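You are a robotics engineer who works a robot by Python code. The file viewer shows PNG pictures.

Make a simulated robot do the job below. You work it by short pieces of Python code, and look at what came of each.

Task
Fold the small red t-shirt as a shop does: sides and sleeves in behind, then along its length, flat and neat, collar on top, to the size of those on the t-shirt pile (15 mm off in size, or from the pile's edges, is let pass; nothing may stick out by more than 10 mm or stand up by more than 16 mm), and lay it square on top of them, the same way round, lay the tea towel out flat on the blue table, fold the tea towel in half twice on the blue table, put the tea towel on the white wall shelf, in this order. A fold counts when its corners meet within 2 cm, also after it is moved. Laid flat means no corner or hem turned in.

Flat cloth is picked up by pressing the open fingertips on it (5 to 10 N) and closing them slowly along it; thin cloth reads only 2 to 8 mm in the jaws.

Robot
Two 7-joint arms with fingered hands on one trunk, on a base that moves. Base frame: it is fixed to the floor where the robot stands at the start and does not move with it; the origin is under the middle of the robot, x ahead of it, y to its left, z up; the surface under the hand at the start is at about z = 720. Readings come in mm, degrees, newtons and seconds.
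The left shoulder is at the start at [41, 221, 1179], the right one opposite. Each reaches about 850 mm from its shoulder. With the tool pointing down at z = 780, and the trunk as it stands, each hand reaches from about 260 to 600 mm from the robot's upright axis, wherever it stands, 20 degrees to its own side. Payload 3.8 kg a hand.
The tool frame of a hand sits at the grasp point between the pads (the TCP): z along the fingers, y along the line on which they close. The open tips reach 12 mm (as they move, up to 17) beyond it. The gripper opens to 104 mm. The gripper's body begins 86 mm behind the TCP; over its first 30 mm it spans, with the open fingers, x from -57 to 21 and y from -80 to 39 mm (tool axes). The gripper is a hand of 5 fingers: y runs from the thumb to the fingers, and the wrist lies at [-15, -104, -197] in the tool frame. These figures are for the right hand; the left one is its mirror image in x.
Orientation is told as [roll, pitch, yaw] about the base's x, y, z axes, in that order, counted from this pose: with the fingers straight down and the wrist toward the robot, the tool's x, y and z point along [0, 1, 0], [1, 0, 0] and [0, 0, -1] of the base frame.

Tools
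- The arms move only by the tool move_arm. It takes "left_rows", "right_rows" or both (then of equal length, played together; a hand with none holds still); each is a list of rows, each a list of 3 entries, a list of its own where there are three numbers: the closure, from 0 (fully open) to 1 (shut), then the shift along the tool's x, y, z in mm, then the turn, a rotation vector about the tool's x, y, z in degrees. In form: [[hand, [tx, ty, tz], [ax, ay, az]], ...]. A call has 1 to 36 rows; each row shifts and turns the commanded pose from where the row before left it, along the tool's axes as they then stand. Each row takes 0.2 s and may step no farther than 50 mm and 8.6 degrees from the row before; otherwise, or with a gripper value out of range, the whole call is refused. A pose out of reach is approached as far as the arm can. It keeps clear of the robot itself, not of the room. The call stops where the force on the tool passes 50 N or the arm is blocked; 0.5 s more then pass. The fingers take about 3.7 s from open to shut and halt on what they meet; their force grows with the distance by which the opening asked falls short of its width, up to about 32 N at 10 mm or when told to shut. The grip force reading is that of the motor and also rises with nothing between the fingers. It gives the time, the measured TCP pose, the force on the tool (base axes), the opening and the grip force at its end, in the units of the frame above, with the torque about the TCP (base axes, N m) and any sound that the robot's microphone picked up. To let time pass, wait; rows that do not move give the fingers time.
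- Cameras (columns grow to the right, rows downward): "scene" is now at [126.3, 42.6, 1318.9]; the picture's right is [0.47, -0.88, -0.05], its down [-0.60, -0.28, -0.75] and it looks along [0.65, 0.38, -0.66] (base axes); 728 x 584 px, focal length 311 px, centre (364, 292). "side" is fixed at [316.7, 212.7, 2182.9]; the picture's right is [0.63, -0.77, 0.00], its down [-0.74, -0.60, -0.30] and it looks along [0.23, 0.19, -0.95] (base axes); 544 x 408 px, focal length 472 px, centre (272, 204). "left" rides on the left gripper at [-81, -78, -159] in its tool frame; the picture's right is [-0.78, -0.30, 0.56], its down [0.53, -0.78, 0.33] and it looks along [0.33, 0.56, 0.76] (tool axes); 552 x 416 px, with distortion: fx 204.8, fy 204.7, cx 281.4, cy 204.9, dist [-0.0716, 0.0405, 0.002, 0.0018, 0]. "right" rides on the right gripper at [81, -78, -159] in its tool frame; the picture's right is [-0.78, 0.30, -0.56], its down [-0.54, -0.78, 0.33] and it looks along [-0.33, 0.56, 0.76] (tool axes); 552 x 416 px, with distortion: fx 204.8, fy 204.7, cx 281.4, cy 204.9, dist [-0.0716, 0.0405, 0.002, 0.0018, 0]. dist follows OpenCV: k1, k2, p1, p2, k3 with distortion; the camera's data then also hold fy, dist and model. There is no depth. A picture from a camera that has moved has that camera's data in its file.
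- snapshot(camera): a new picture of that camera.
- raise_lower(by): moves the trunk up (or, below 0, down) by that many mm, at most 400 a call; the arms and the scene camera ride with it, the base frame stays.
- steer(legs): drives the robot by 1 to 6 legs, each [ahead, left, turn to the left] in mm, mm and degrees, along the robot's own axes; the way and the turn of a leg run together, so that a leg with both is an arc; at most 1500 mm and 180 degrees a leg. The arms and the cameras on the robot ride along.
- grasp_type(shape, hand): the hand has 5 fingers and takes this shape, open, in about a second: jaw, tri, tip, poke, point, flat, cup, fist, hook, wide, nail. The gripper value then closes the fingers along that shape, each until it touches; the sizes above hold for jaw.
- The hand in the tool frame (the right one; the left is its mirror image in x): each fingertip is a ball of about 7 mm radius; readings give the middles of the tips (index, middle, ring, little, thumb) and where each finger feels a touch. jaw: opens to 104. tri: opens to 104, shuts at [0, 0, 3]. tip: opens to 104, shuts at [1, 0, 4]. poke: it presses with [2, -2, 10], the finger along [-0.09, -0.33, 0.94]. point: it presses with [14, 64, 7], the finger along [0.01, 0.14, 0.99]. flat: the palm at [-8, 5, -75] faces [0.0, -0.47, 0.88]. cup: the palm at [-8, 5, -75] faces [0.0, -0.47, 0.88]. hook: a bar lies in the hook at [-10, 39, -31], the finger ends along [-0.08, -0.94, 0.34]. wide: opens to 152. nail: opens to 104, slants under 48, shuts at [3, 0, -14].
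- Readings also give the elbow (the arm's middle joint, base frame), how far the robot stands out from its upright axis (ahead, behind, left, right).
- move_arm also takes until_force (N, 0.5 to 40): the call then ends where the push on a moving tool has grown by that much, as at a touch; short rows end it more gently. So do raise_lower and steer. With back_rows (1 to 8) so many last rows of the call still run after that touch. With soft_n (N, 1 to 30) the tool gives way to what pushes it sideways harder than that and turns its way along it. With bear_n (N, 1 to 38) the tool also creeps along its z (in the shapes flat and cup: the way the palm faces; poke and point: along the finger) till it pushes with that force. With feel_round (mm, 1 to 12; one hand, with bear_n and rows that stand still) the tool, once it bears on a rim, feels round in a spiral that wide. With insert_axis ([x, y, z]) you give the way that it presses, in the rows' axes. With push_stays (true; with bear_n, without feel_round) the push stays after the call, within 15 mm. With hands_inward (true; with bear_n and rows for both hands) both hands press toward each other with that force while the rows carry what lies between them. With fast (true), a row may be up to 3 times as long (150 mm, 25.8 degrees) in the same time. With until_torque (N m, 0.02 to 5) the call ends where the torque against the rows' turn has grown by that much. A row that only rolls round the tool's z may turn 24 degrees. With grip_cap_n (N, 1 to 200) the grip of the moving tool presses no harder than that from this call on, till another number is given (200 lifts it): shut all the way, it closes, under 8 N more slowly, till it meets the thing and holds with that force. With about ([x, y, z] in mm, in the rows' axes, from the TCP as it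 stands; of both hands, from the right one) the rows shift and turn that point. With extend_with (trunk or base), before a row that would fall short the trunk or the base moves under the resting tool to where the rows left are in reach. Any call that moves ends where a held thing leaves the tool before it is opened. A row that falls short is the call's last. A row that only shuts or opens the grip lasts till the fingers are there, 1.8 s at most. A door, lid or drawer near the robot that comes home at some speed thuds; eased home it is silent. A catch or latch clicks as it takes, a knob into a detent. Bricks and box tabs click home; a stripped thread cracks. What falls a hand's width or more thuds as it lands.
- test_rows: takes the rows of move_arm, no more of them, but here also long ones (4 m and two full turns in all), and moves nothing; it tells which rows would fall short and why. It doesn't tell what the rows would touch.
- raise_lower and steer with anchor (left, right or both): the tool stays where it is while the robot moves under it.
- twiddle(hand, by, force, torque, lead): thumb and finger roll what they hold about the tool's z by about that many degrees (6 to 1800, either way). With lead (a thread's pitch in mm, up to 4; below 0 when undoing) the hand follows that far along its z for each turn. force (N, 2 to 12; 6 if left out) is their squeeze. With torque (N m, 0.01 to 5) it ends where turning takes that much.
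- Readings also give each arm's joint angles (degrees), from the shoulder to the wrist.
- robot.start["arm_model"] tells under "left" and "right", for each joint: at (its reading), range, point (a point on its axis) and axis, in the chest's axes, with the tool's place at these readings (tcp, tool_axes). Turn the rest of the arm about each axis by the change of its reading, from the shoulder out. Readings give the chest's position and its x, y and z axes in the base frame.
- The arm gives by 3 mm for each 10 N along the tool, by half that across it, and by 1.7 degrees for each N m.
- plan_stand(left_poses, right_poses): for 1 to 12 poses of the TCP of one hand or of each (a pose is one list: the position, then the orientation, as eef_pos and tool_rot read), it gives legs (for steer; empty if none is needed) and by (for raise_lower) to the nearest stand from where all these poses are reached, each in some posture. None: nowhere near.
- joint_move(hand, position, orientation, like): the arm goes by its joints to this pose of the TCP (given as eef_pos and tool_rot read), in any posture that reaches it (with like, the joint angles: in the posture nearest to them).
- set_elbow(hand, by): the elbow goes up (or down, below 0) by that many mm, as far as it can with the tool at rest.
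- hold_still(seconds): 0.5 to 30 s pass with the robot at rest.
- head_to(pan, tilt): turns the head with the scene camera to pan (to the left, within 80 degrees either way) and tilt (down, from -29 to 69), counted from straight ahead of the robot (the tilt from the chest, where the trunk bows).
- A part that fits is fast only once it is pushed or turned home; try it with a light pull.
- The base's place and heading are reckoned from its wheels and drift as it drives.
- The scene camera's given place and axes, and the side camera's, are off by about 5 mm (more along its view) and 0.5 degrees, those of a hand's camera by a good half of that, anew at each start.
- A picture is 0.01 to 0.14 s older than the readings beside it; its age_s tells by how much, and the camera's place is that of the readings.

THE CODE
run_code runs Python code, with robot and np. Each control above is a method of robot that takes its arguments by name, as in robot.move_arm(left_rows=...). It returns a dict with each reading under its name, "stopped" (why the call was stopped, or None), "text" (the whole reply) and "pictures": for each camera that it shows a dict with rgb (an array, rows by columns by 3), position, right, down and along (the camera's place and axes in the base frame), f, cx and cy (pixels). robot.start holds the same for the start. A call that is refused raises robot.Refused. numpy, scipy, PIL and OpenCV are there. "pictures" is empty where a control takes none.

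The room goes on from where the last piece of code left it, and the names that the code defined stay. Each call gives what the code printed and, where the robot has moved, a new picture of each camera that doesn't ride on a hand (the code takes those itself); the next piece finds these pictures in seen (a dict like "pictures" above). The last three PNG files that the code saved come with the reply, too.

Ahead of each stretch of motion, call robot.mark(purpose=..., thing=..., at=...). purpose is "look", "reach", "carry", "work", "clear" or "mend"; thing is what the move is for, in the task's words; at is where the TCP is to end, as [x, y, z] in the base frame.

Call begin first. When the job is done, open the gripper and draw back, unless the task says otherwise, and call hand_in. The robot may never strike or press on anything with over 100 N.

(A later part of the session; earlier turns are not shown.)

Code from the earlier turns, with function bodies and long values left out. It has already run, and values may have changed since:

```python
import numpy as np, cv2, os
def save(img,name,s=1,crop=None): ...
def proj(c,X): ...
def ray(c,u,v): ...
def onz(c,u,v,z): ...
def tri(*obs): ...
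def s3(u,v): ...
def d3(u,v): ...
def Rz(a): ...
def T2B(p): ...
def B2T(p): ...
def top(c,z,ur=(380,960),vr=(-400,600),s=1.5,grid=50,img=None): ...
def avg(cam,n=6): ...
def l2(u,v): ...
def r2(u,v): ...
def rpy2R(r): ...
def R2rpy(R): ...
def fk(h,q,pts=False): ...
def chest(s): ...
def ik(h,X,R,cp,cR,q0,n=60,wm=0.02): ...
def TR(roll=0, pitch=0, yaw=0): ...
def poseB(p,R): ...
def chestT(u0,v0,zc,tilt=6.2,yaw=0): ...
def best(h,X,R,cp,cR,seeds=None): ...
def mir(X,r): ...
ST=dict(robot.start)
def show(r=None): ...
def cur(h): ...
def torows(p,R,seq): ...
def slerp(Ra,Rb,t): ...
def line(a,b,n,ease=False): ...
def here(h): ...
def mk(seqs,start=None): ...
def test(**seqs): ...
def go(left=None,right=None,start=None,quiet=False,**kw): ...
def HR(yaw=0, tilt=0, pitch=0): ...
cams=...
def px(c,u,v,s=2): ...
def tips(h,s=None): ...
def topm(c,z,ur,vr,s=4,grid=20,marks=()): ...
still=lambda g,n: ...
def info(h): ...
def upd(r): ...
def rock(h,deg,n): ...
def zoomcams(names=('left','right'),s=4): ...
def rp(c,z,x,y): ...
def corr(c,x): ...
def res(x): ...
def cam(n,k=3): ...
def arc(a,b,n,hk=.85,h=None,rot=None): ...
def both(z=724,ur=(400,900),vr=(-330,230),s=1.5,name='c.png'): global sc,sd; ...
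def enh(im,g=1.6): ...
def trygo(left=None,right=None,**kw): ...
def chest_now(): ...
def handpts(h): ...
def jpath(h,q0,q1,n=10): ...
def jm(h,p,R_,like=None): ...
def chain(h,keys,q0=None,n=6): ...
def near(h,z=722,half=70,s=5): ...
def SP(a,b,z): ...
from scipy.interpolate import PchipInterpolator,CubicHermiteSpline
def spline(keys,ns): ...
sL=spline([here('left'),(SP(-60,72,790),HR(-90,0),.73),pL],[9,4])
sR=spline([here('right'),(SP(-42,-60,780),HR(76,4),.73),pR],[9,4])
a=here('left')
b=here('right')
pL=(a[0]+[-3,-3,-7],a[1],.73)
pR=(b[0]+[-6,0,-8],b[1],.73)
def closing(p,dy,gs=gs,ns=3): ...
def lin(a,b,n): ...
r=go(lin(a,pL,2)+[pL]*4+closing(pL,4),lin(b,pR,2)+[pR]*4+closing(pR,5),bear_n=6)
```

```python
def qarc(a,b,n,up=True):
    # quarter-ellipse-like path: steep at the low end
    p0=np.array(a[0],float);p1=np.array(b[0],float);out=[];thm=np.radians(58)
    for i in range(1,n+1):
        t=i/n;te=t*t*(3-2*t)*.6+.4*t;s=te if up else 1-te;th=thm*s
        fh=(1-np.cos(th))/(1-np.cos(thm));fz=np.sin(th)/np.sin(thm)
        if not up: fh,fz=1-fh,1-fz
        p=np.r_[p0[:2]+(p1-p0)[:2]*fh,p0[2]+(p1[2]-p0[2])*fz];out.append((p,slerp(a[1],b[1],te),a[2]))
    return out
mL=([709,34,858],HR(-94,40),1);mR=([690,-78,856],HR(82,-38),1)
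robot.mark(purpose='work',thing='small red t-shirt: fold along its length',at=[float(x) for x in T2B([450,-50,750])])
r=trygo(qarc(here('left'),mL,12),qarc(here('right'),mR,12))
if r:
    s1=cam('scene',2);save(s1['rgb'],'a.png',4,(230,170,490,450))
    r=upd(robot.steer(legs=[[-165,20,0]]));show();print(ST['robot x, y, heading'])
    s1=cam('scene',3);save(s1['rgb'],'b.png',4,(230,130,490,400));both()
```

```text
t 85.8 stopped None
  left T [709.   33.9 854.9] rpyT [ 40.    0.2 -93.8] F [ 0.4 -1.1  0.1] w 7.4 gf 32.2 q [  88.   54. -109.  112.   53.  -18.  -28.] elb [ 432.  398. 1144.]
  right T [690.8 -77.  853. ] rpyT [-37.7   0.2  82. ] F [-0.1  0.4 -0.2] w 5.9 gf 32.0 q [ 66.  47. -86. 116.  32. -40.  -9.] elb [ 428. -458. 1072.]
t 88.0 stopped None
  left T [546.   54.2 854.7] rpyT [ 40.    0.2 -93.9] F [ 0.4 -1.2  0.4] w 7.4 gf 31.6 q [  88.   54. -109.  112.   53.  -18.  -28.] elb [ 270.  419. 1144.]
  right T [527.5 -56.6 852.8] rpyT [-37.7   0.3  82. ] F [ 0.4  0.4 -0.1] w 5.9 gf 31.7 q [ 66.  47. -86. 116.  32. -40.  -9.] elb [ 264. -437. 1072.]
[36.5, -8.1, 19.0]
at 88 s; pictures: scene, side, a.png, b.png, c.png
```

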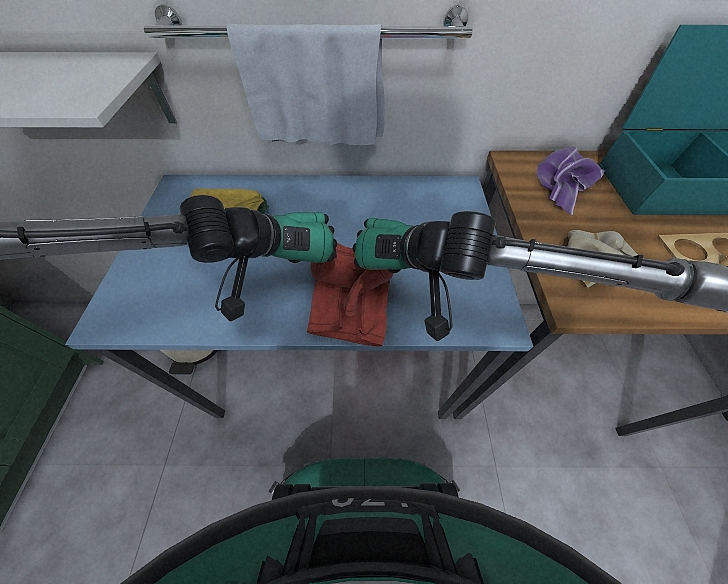

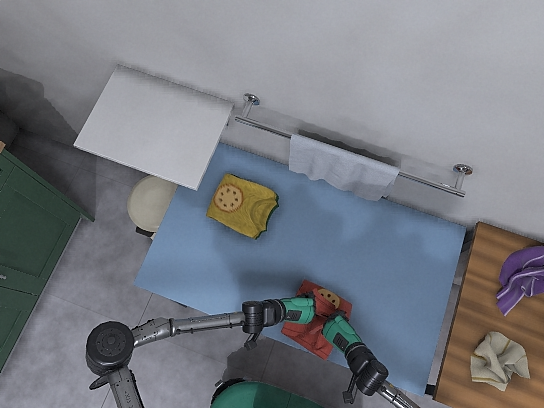

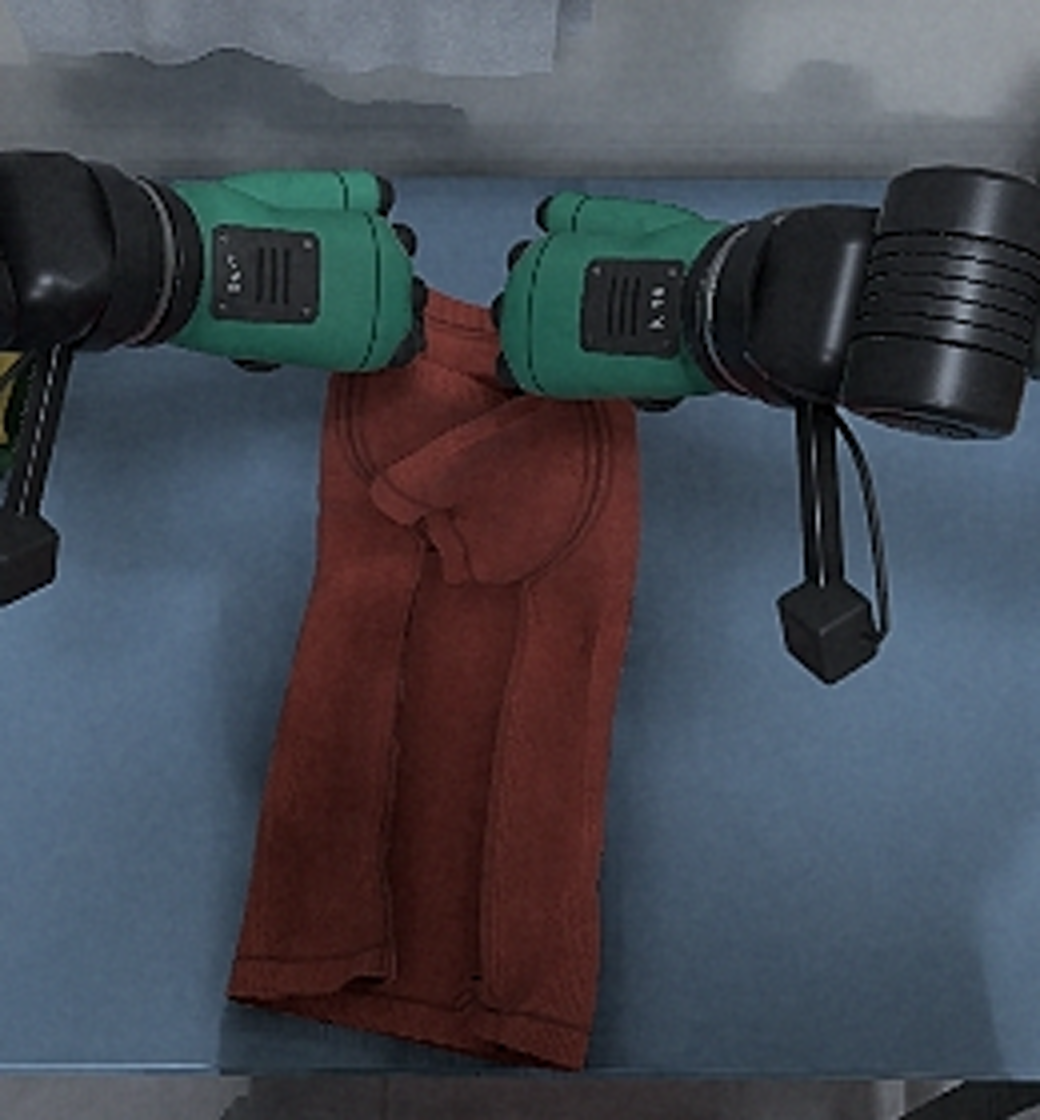

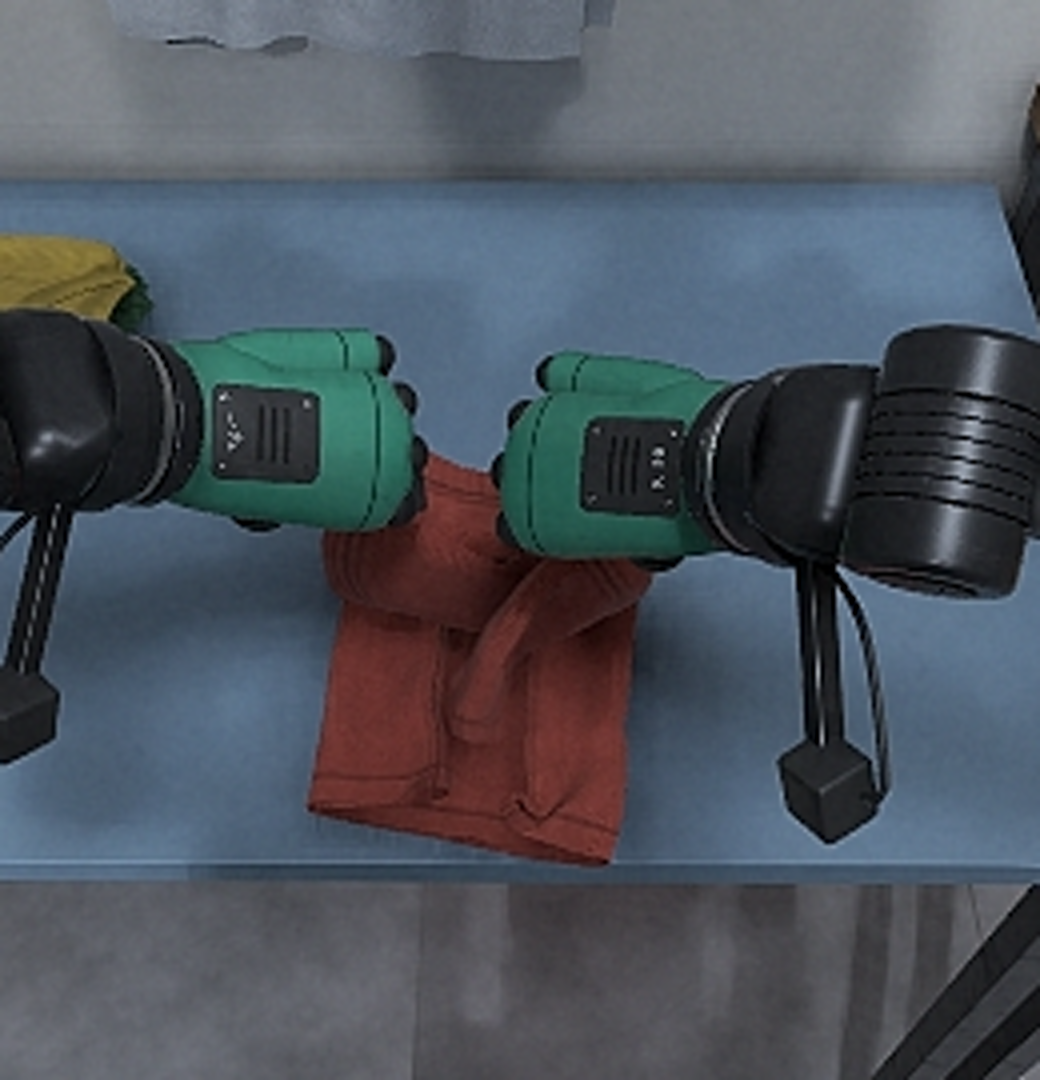

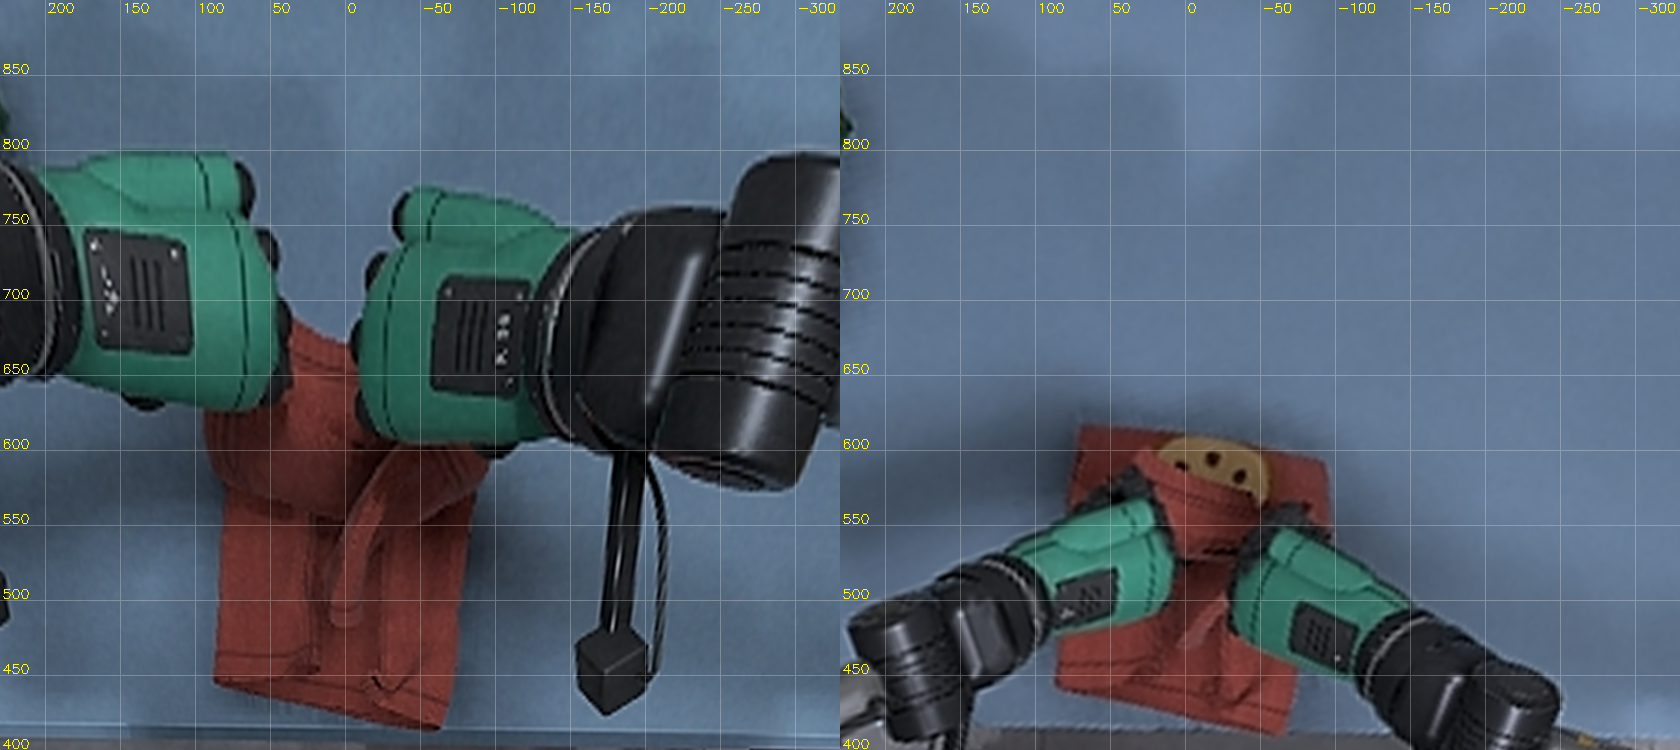

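```python
H={n:avg(n,6) for n in ('left','right')};sc=cam('scene',8);sd=cam('side',8)
save(enh(H['left']['rgb']),'a.png',3,(170,100,552,416));save(enh(H['right']['rgb']),'b.png',3,(0,100,382,416))
save(np.hstack([cv2.resize(enh(sc['rgb'])[240:350,295:405],None,fx=7,fy=7,interpolation=cv2.INTER_CUBIC),cv2.resize(enh(sd['rgb'])[265:375,265:375],None,fx=7,fy=7,interpolation=cv2.INTER_CUBIC)]),'c.png')
```

```text
at 88 s; pictures: a.png, b.png, c.png
```

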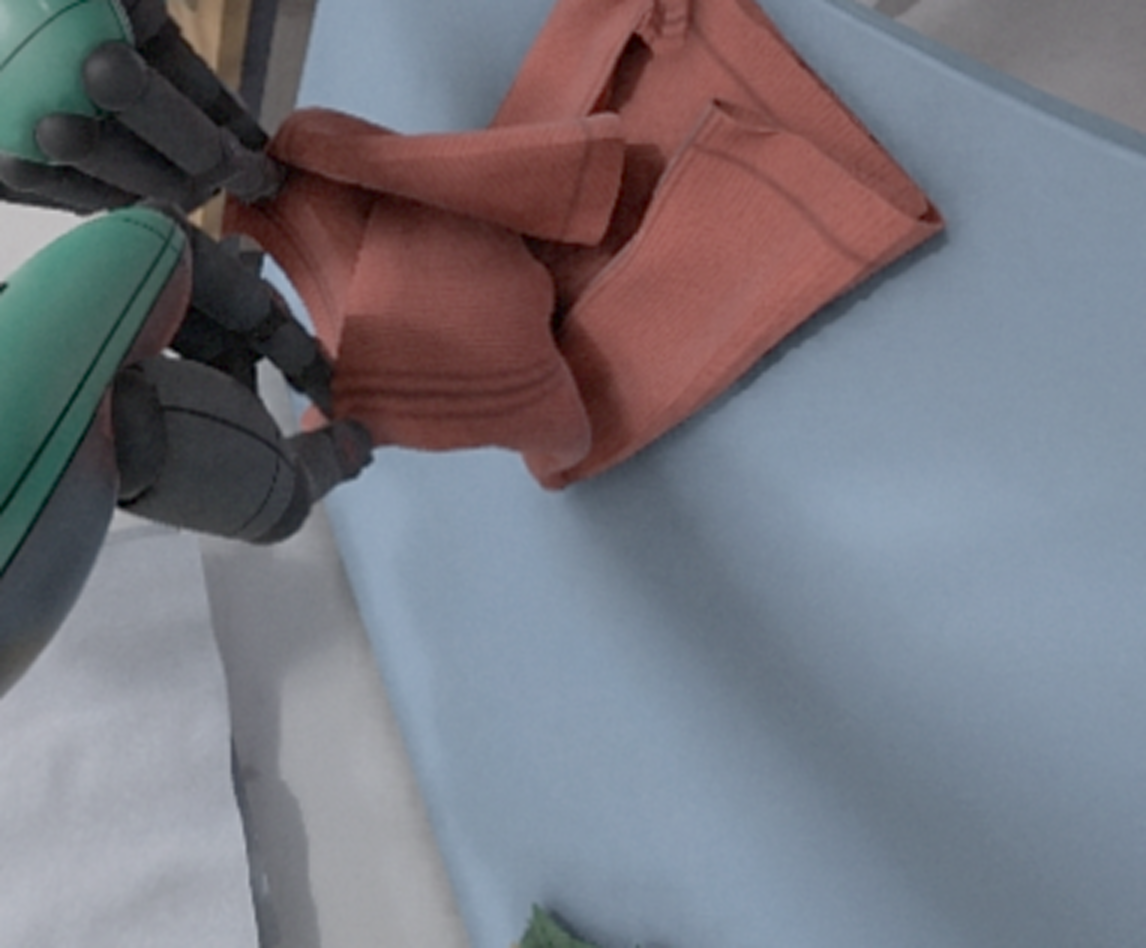

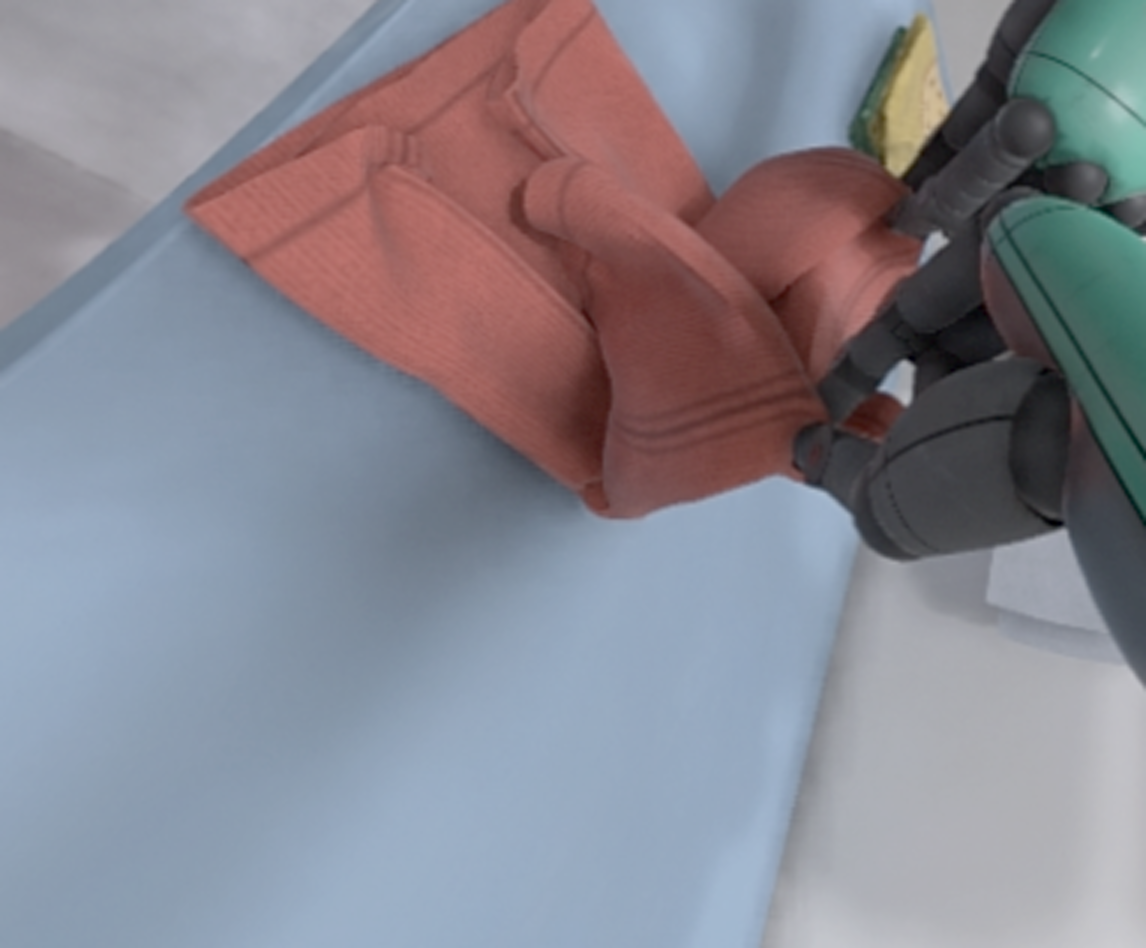

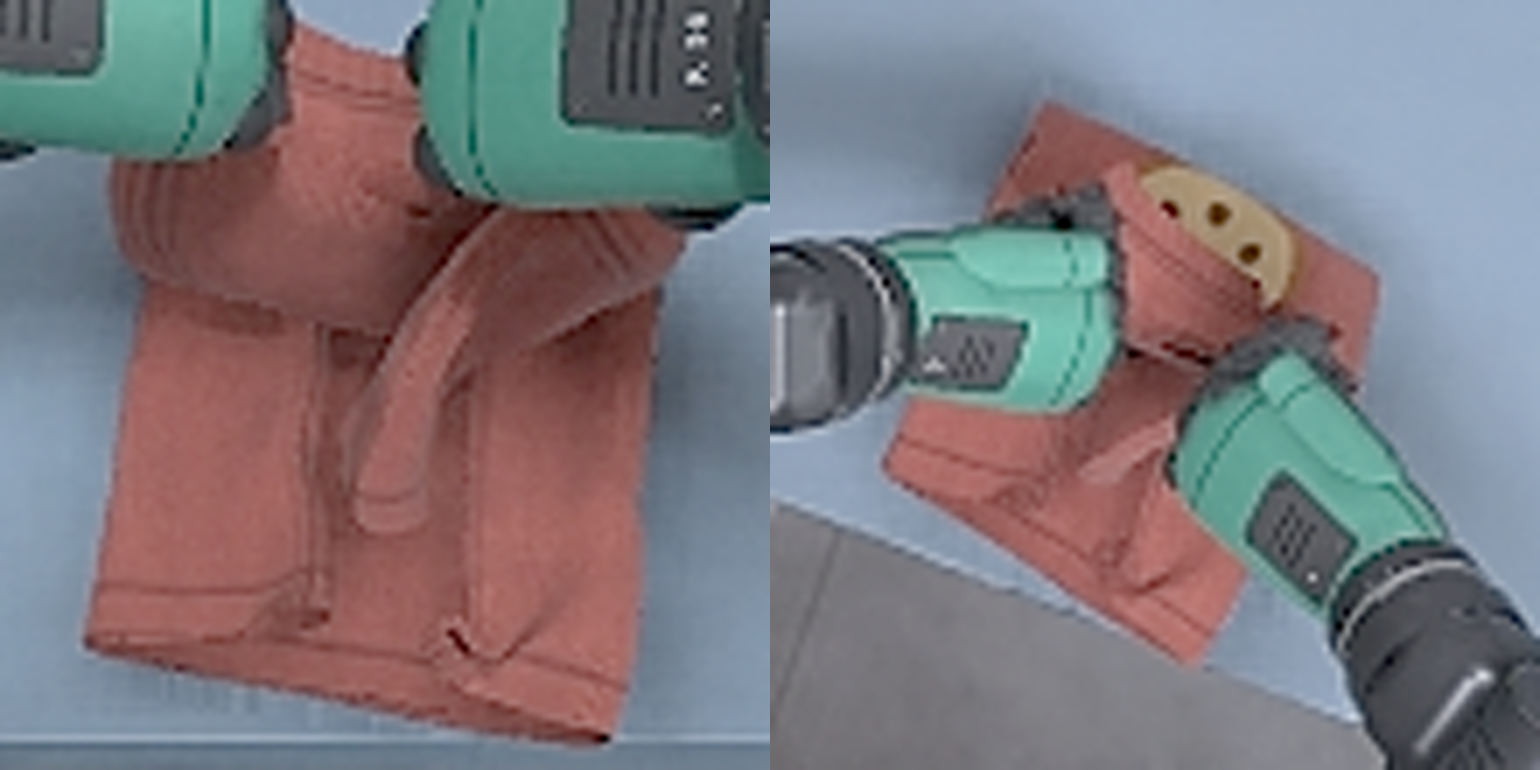

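```python
print(B2T(tri((H['left'],620/3+170,120/3+100),(H['right'],535/3,180/3+100))[0]))
a=here('left');b=here('right')
sL=spline([a,([517,78,827],HR(-96,52),1),([489,76,790],HR(-98,63),1),([473,64,754],HR(-100,70),1)],[5,5,6])
sR=spline([b,([498.5,-33,825],HR(81,-50),1),([470.5,-35,788],HR(80,-62),1),([454,-47,751],HR(79,-70),1)],[5,5,6])
r=trygo(sL,sR)
if r:
    info('left');info('right')
    H={n:avg(n,4) for n in ('left','right')}
    save(np.hstack([cv2.resize(enh(H['left']['rgb'])[100:380,200:460],None,fx=3,fy=3),cv2.resize(enh(H['right']['rgb'])[100:380,100:360],None,fx=3,fy=3)]),'a.png')
    both(730,(380,660),(-130,150),3,'b.png')
```

```text
[468.83227037  -6.09854558 744.3       ]
t 92.2 stopped None
  left T [473.1  64.6 754. ] rpyT [ 69.9  -0.  -99.9] F [ 0.2 -2.4  1.5] w 7.4 gf 31.9 q [  3.  47. -43. 107. -26.   5. -22.] elb [ 87. 399. 965.]
  right T [453.7 -46.3 751.4] rpyT [-70.    0.1  79.2] F [-0.3  0.9  0.3] w 5.9 gf 32.0 q [ 31.  40. -86. 108. -56. -47.  22.] elb [ 175. -408.  960.]
  left Ftool [1.6 2.3 0.1] Mtool [ 0.284 -0.15   0.106] tips [[-1.0, 7.2, 1.4], [-1.6, -6.8, 2.6]] tipz [752.6 751.6] touch None
  right Ftool [-0.1  0.8 -0.6] Mtool [ 0.094 -0.046  0.005] tips [[0.9, 8.7, 3.1], [0.4, -5.7, 1.3]] tipz [749.5 750.6] touch None
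at 94 s; pictures: scene, side, a.png, b.png
```

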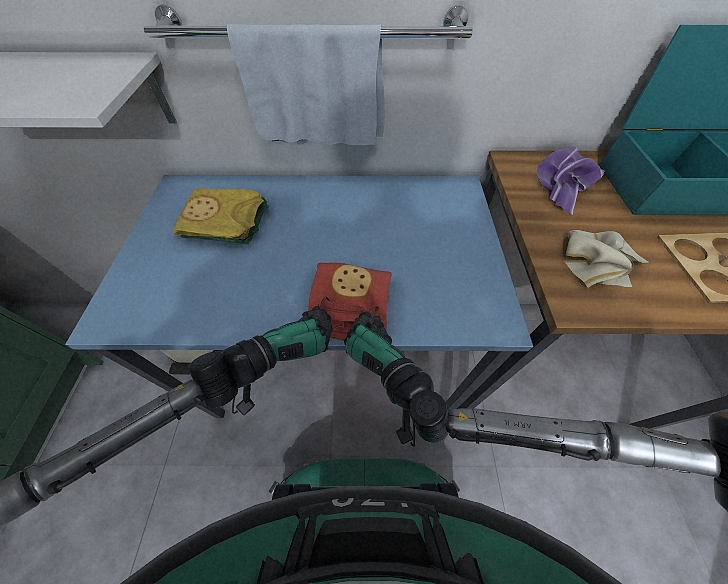

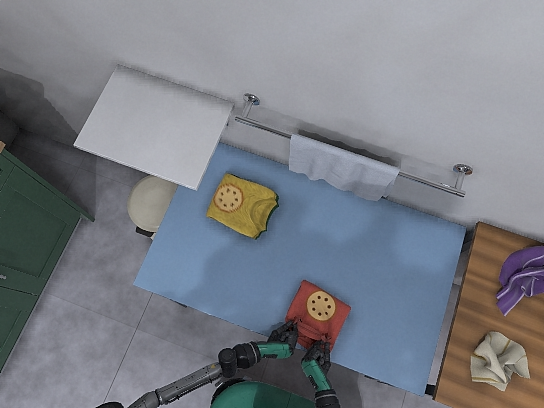

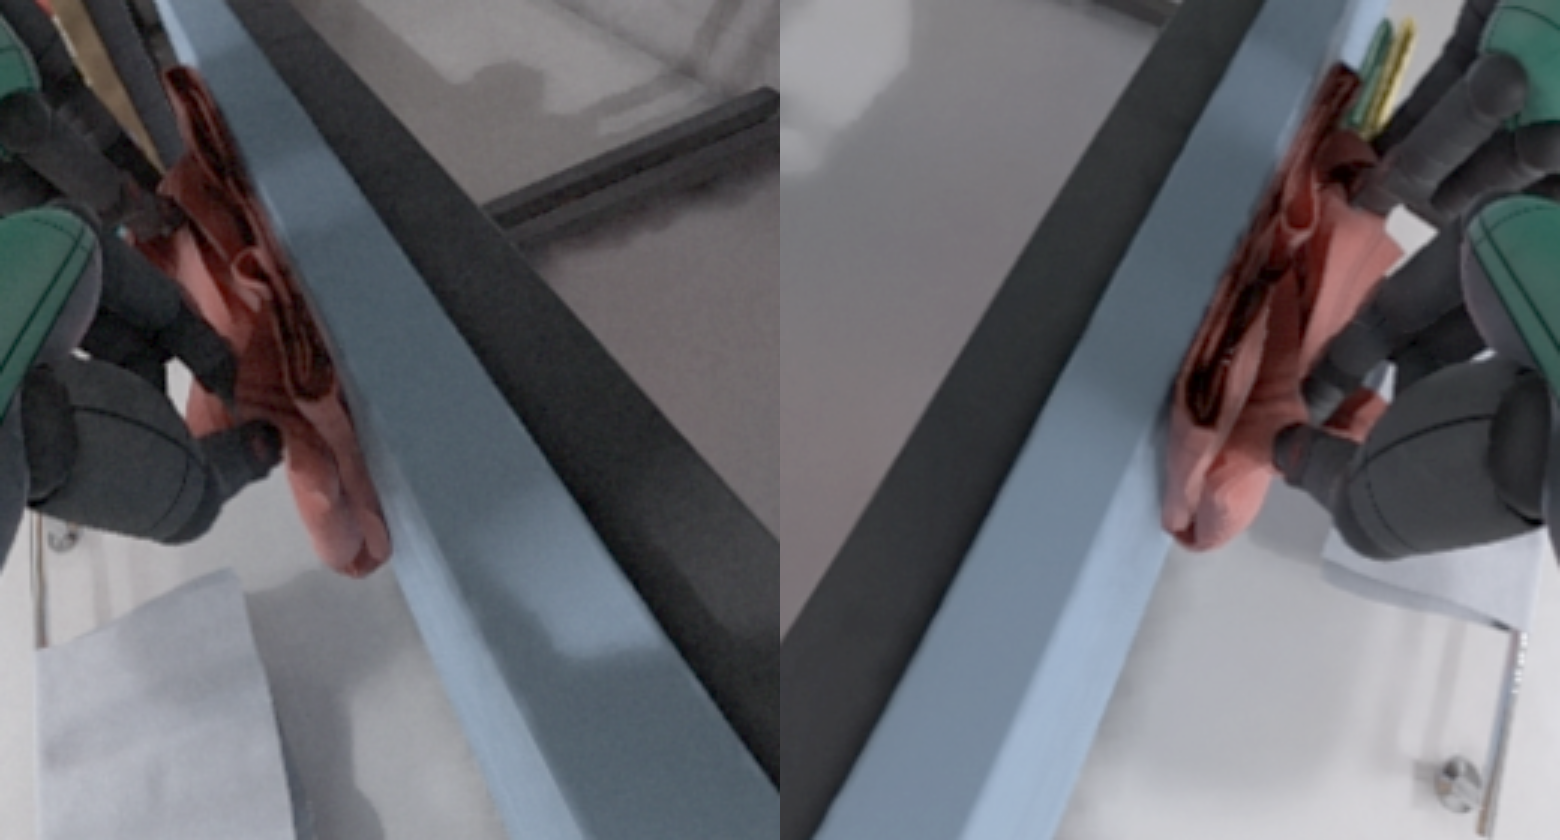

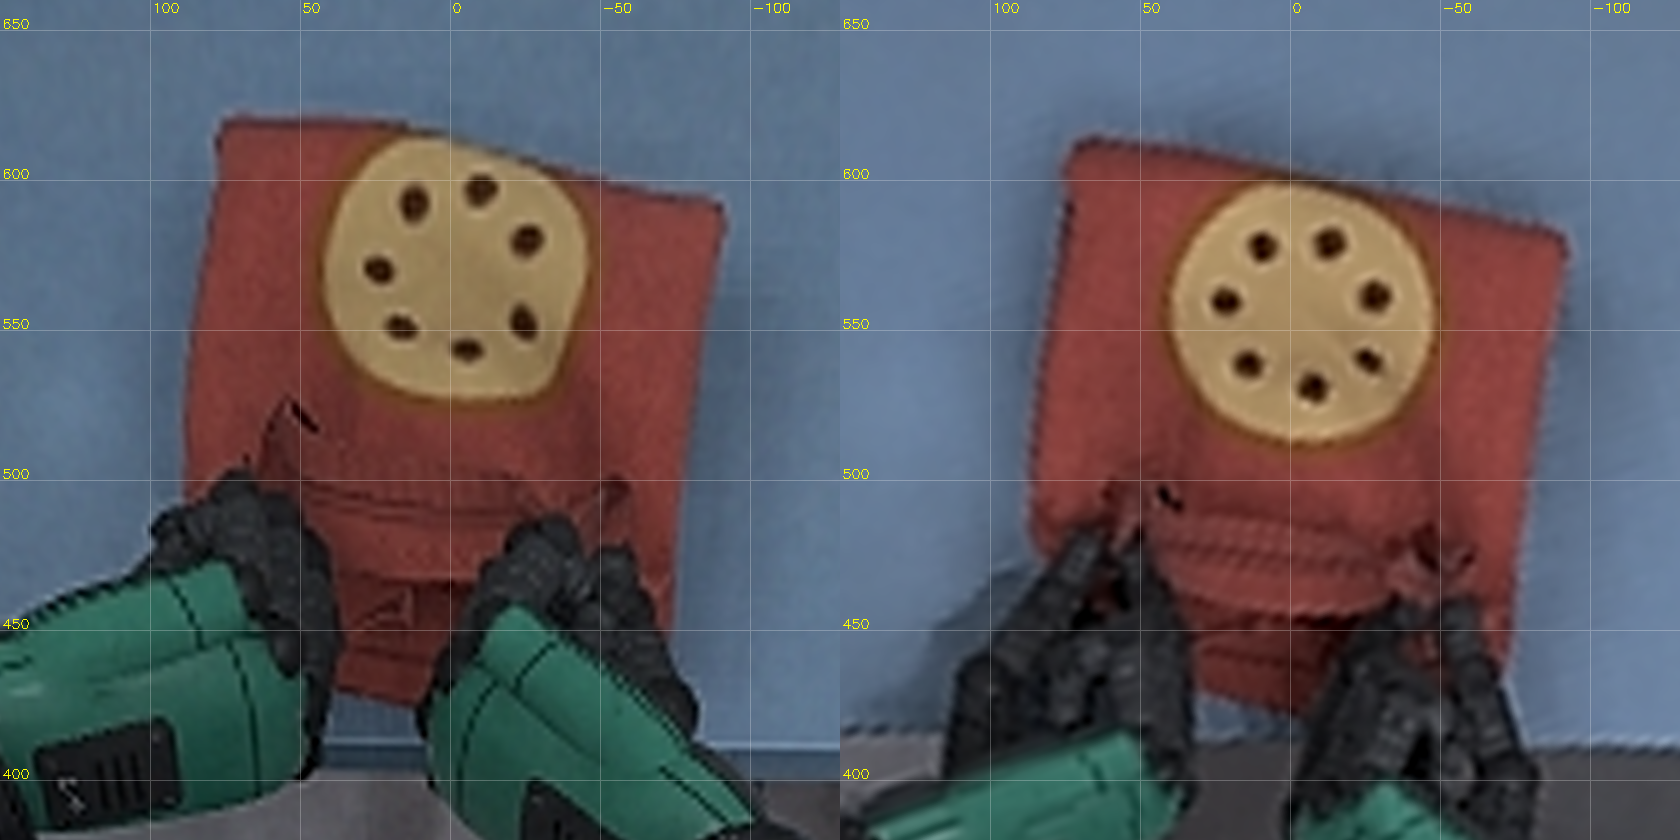

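```python
a=here('left');b=here('right');f=np.array([-.98,.19,0])
ok=False
for tl in (92,86,80):
    kL=(a[0]+f*13+[0,0,10],HR(-100,tl),1);kR=(b[0]+f*13+[0,0,10],HR(79,-tl),1)
    sL=spline([a,kL,(kL[0]+f*5+[0,3,0],kL[1],.8),(kL[0]+f*45+[0,16,4],kL[1],.6),(kL[0]+f*85+[0,40,45],HR(-90,65),.6)],[5,4,5,5])
    sR=spline([b,kR,(kR[0]+f*5+[0,-3,0],kR[1],.8),(kR[0]+f*45+[0,-16,4],kR[1],.6),(kR[0]+f*85+[0,-40,45],HR(70,-65),.6)],[5,4,5,5])
    t=robot.test_rows(**mk(dict(left=sL,right=sR)))['text'];print(tl,t[:260])
    if t.startswith('every'): ok=True;break
```

```text
92 right hand would fall short: row 10, 11, 12, 13, 14 (row 10: the arm would meet the robot's body; short by 4.0 mm and 0.0 degrees; another posture of the arm reaches the last pose; with extend_with the robot looks for a place from which the rows are in reach)

86 right hand would fall short: row 13, 14 (row 13: the arm would meet the robot's body; short by 10.0 mm and 0.0 degrees; another posture of the arm reaches the last pose; with extend_with the robot looks for a place from which the rows are in reach)
left finger
80 every row is in reach
left fingertips at the last pose, as now bent (base frame): [[319.0, 235.0, 808.0], [268.0, 227.0, 841.0], [268.0, 230.0, 860.0], [268.0, 230.0, 873.0], [314.0, 248.0, 808.0]]
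right fingertips at the last pose, as now bent (base frame): [
at 96 s; pictures: scene, side
```

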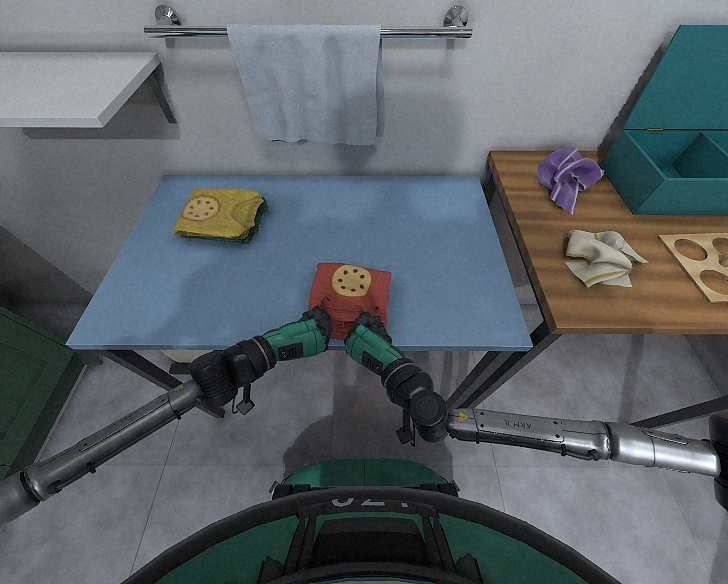

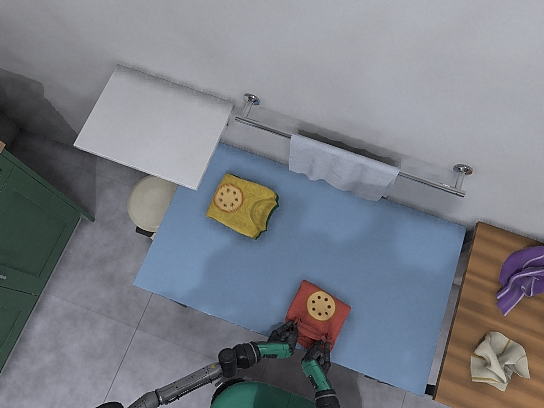

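```python
tl=90
kL=(a[0]+f*13+[0,0,10],HR(-100,tl),1);kR=(b[0]+f*13+[0,0,10],HR(79,-tl),1)
sL=spline([a,kL,(kL[0]+f*4+[0,3,0],kL[1],.8),(kL[0]+f*42+[0,16,4],HR(-98,74),.6),(kL[0]+f*60+[0,45,50],HR(-85,50),.6)],[5,4,5,5])
sR=spline([b,kR,(kR[0]+f*4+[0,-3,0],kR[1],.8),(kR[0]+f*42+[0,-18,4],HR(80,-74),.6),(kR[0]+f*60+[0,-55,50],HR(72,-50),.6)],[5,4,5,5])
robot.mark(purpose='clear',thing='small red t-shirt: collar end',at=[float(x) for x in T2B(sR[-1][0])])
r=trygo(sL,sR)
if r:
    H={n:avg(n,4) for n in ('left','right')}
    save(np.hstack([cv2.resize(enh(H['left']['rgb'])[100:380,200:460],None,fx=3,fy=3),cv2.resize(enh(H['right']['rgb'])[100:380,100:360],None,fx=3,fy=3)]),'a.png')
    both(735,(380,660),(-130,150),3,'b.png')
```

```text
t 100.7 stopped None
  left T [401.7 123.  814.5] rpyT [ 49.9  -0.1 -85.1] F [ 0.3 -1.4  0.5] w 38.6 gf 0.1 q [-12.  68. -32. 136.  -3. -23. -16.] elb [  66.  466. 1057.]
  right T [381.2 -87.5 810.8] rpyT [-50.3  -0.2  71.9] F [-0.3  0.4  0.1] w 39.8 gf 0.2 q [ 29.  54. -82. 136. -27. -58.  12.] elb [ 152. -462. 1002.]
at 101 s; pictures: scene, side, a.png, b.png
```

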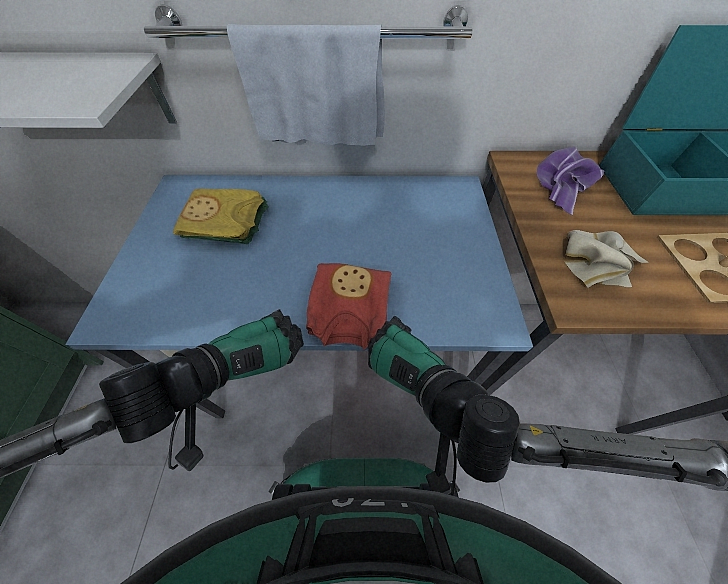

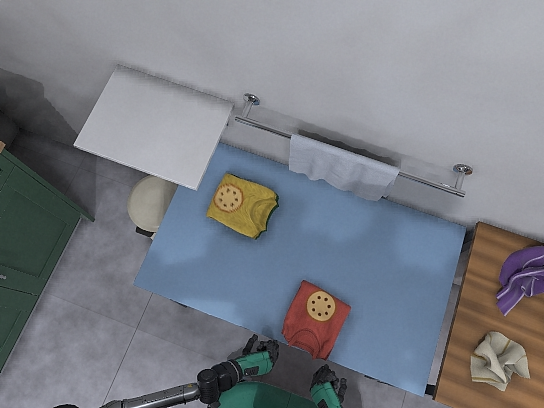

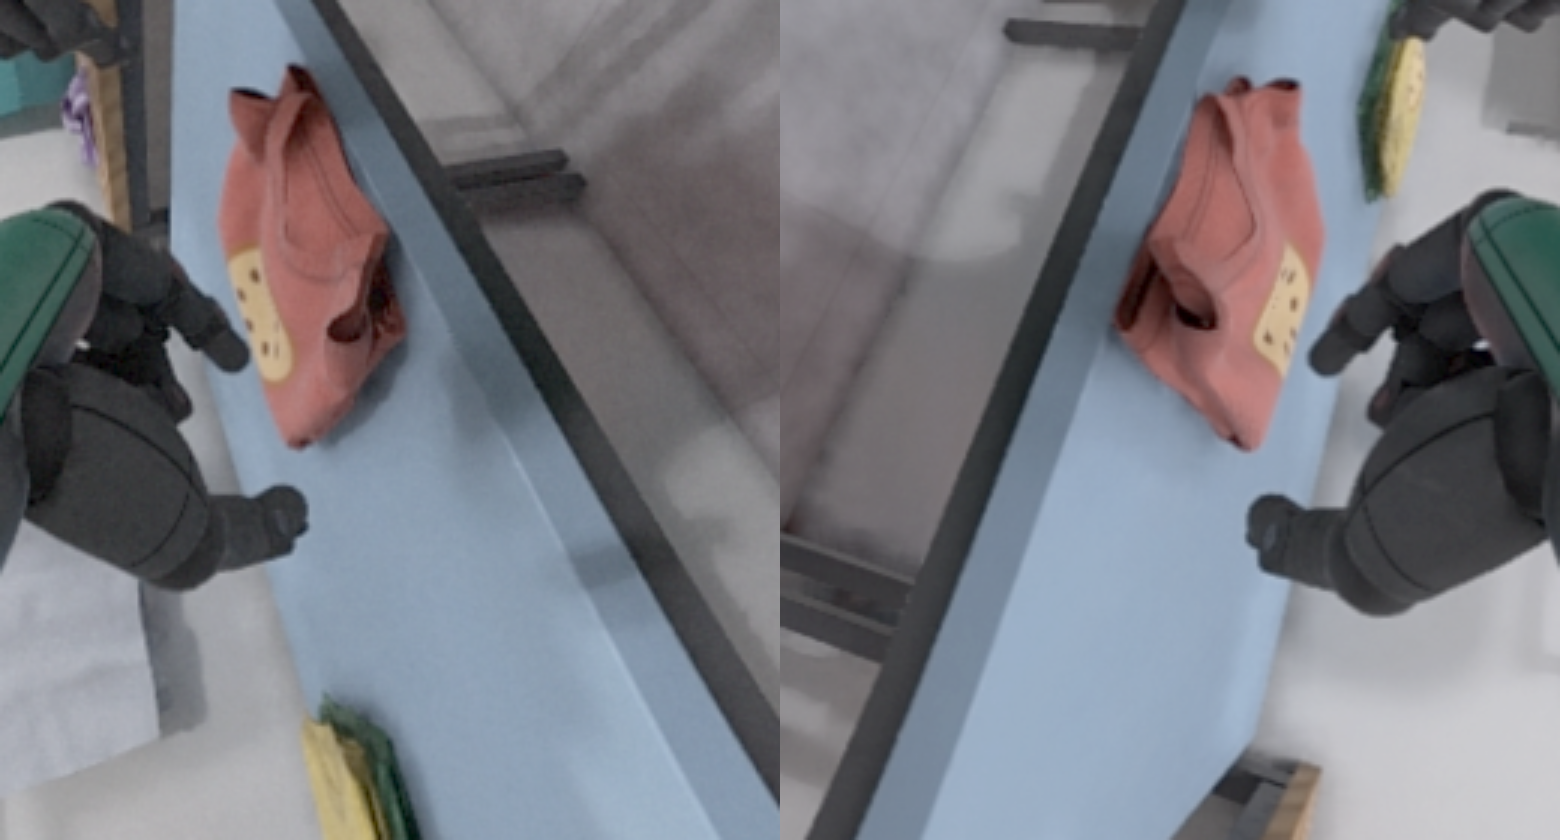

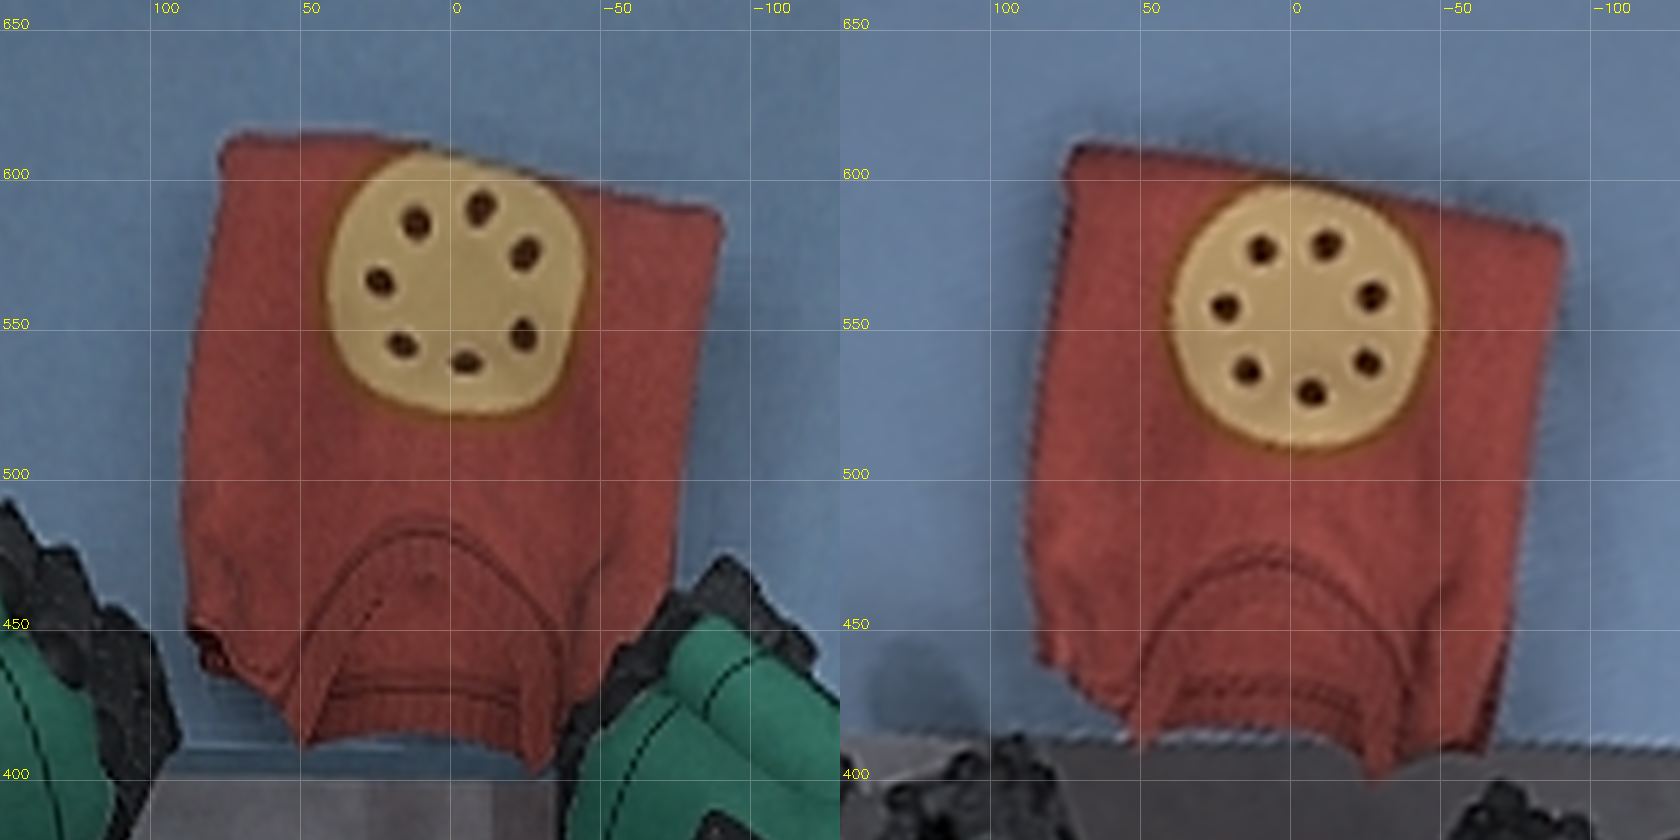

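```python
def Lc(x,y): return (H['left'],(x+.5)/3-.5+200,(y+.5)/3-.5+100)
def Rc(x,y): return (H['right'],(x-780+.5)/3-.5+100,(y+.5)/3-.5+100)
for n,p,q_ in [('L loop top',(330,330),(1298,88)),('L loop low',(362,315),(1268,85)),('R loop top',(232,95),(1216,325)),('neckL',(386,236),(1213,97)),('neckR',(298,66),(1150,240)),('hemL',(404,335),(1240,78)),('front neck',(283,240),(1253,243))]:
    X,e=tri(Lc(*p),Rc(*q_));print(n,B2T(X).round(1),e)
save(np.hstack([enh(top(c,735,(380,560),(-100,110),3.6,20),1.3) for c in (sc,sd)]),'a.png')
```

```text
L loop top [435.7  75.  754.5] [8.2, 8.2]
L loop low [433.   72.5 739.7] [7.9, 7.9]
R loop top [416.5 -55.7 761.5] [8.2, 8.2]
neckL [413.8  47.7 724.3] [7.1, 7.1]
neckR [387.7 -36.8 738.2] [8.4, 8.4]
hemL [442.1  81.3 719.7] [8.7, 8.7]
front neck [465.9   1.9 745.6] [8.6, 8.6]
at 101 s; pictures: a.png
```

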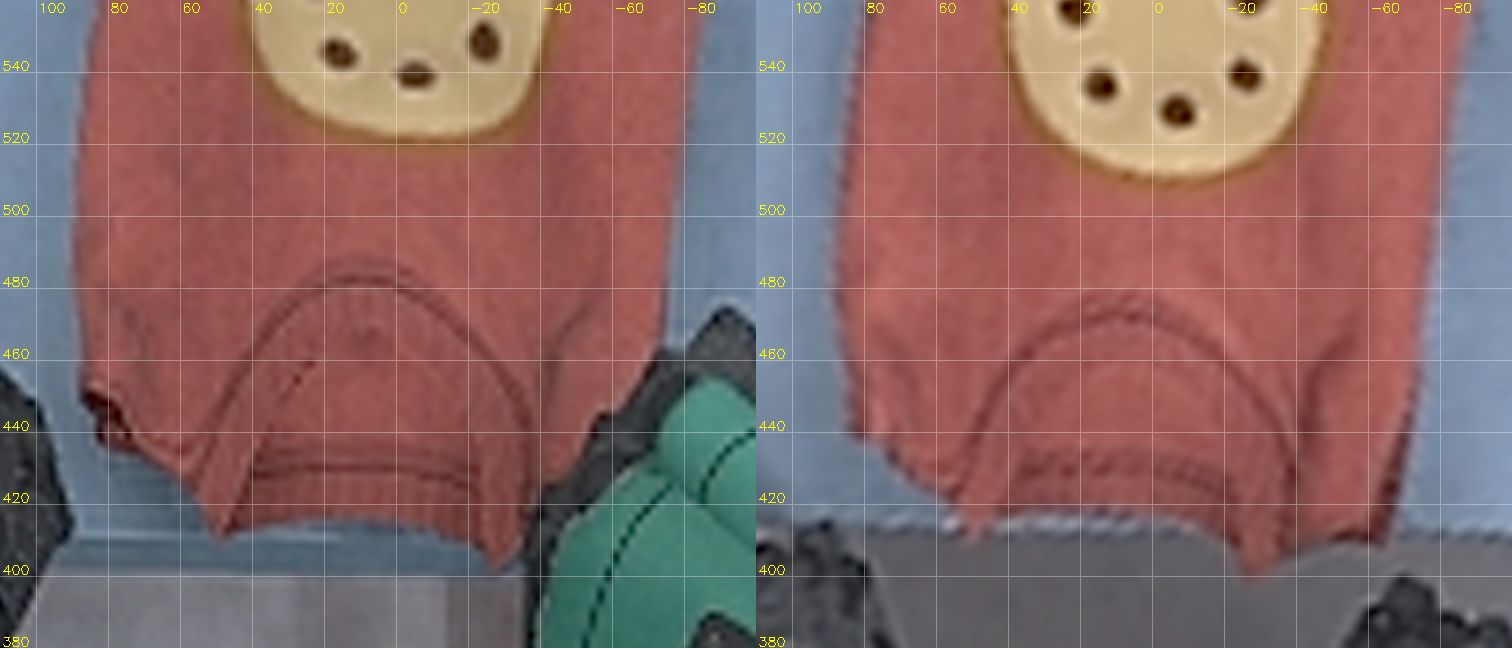

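```python
robot.mark(purpose='work',thing='small red t-shirt: smooth the shoulders',at=[float(x) for x in T2B([428,-55,737])])
pL=([449,62,768],HR(-85,10,0),.9);pR=([429,-44,768],HR(66,-10,0),.9)
r=trygo(spline([here('left'),([440,78,800],HR(-85,20),.85),pL],[6,3]),spline([here('right'),([420,-55,800],HR(67,-20),.85),pR],[6,3]))
if r:
    H=cams();save(np.hstack([near('left',738),near('right',738)]),'c.png')
```

```text
t 103.0 stopped None
  left T [449.1  62.7 768.5] rpyT [ 10.3   0.1 -85. ] F [ 0.3 -0.3 -0.1] w 9.0 gf 0.0 q [ 34.  48. -54. 110.  66. -52. -44.] elb [ 192.  401. 1000.]
  right T [429.5 -43.5 768.3] rpyT [-9.6 -0.1 65.9] F [-0.4 -0.1 -0.2] w 10.1 gf 0.0 q [ 45.  44. -74. 116.  38. -50.   3.] elb [ 224. -424. 1006.]
at 104 s; pictures: scene, side, a.png, b.png, c.png
```

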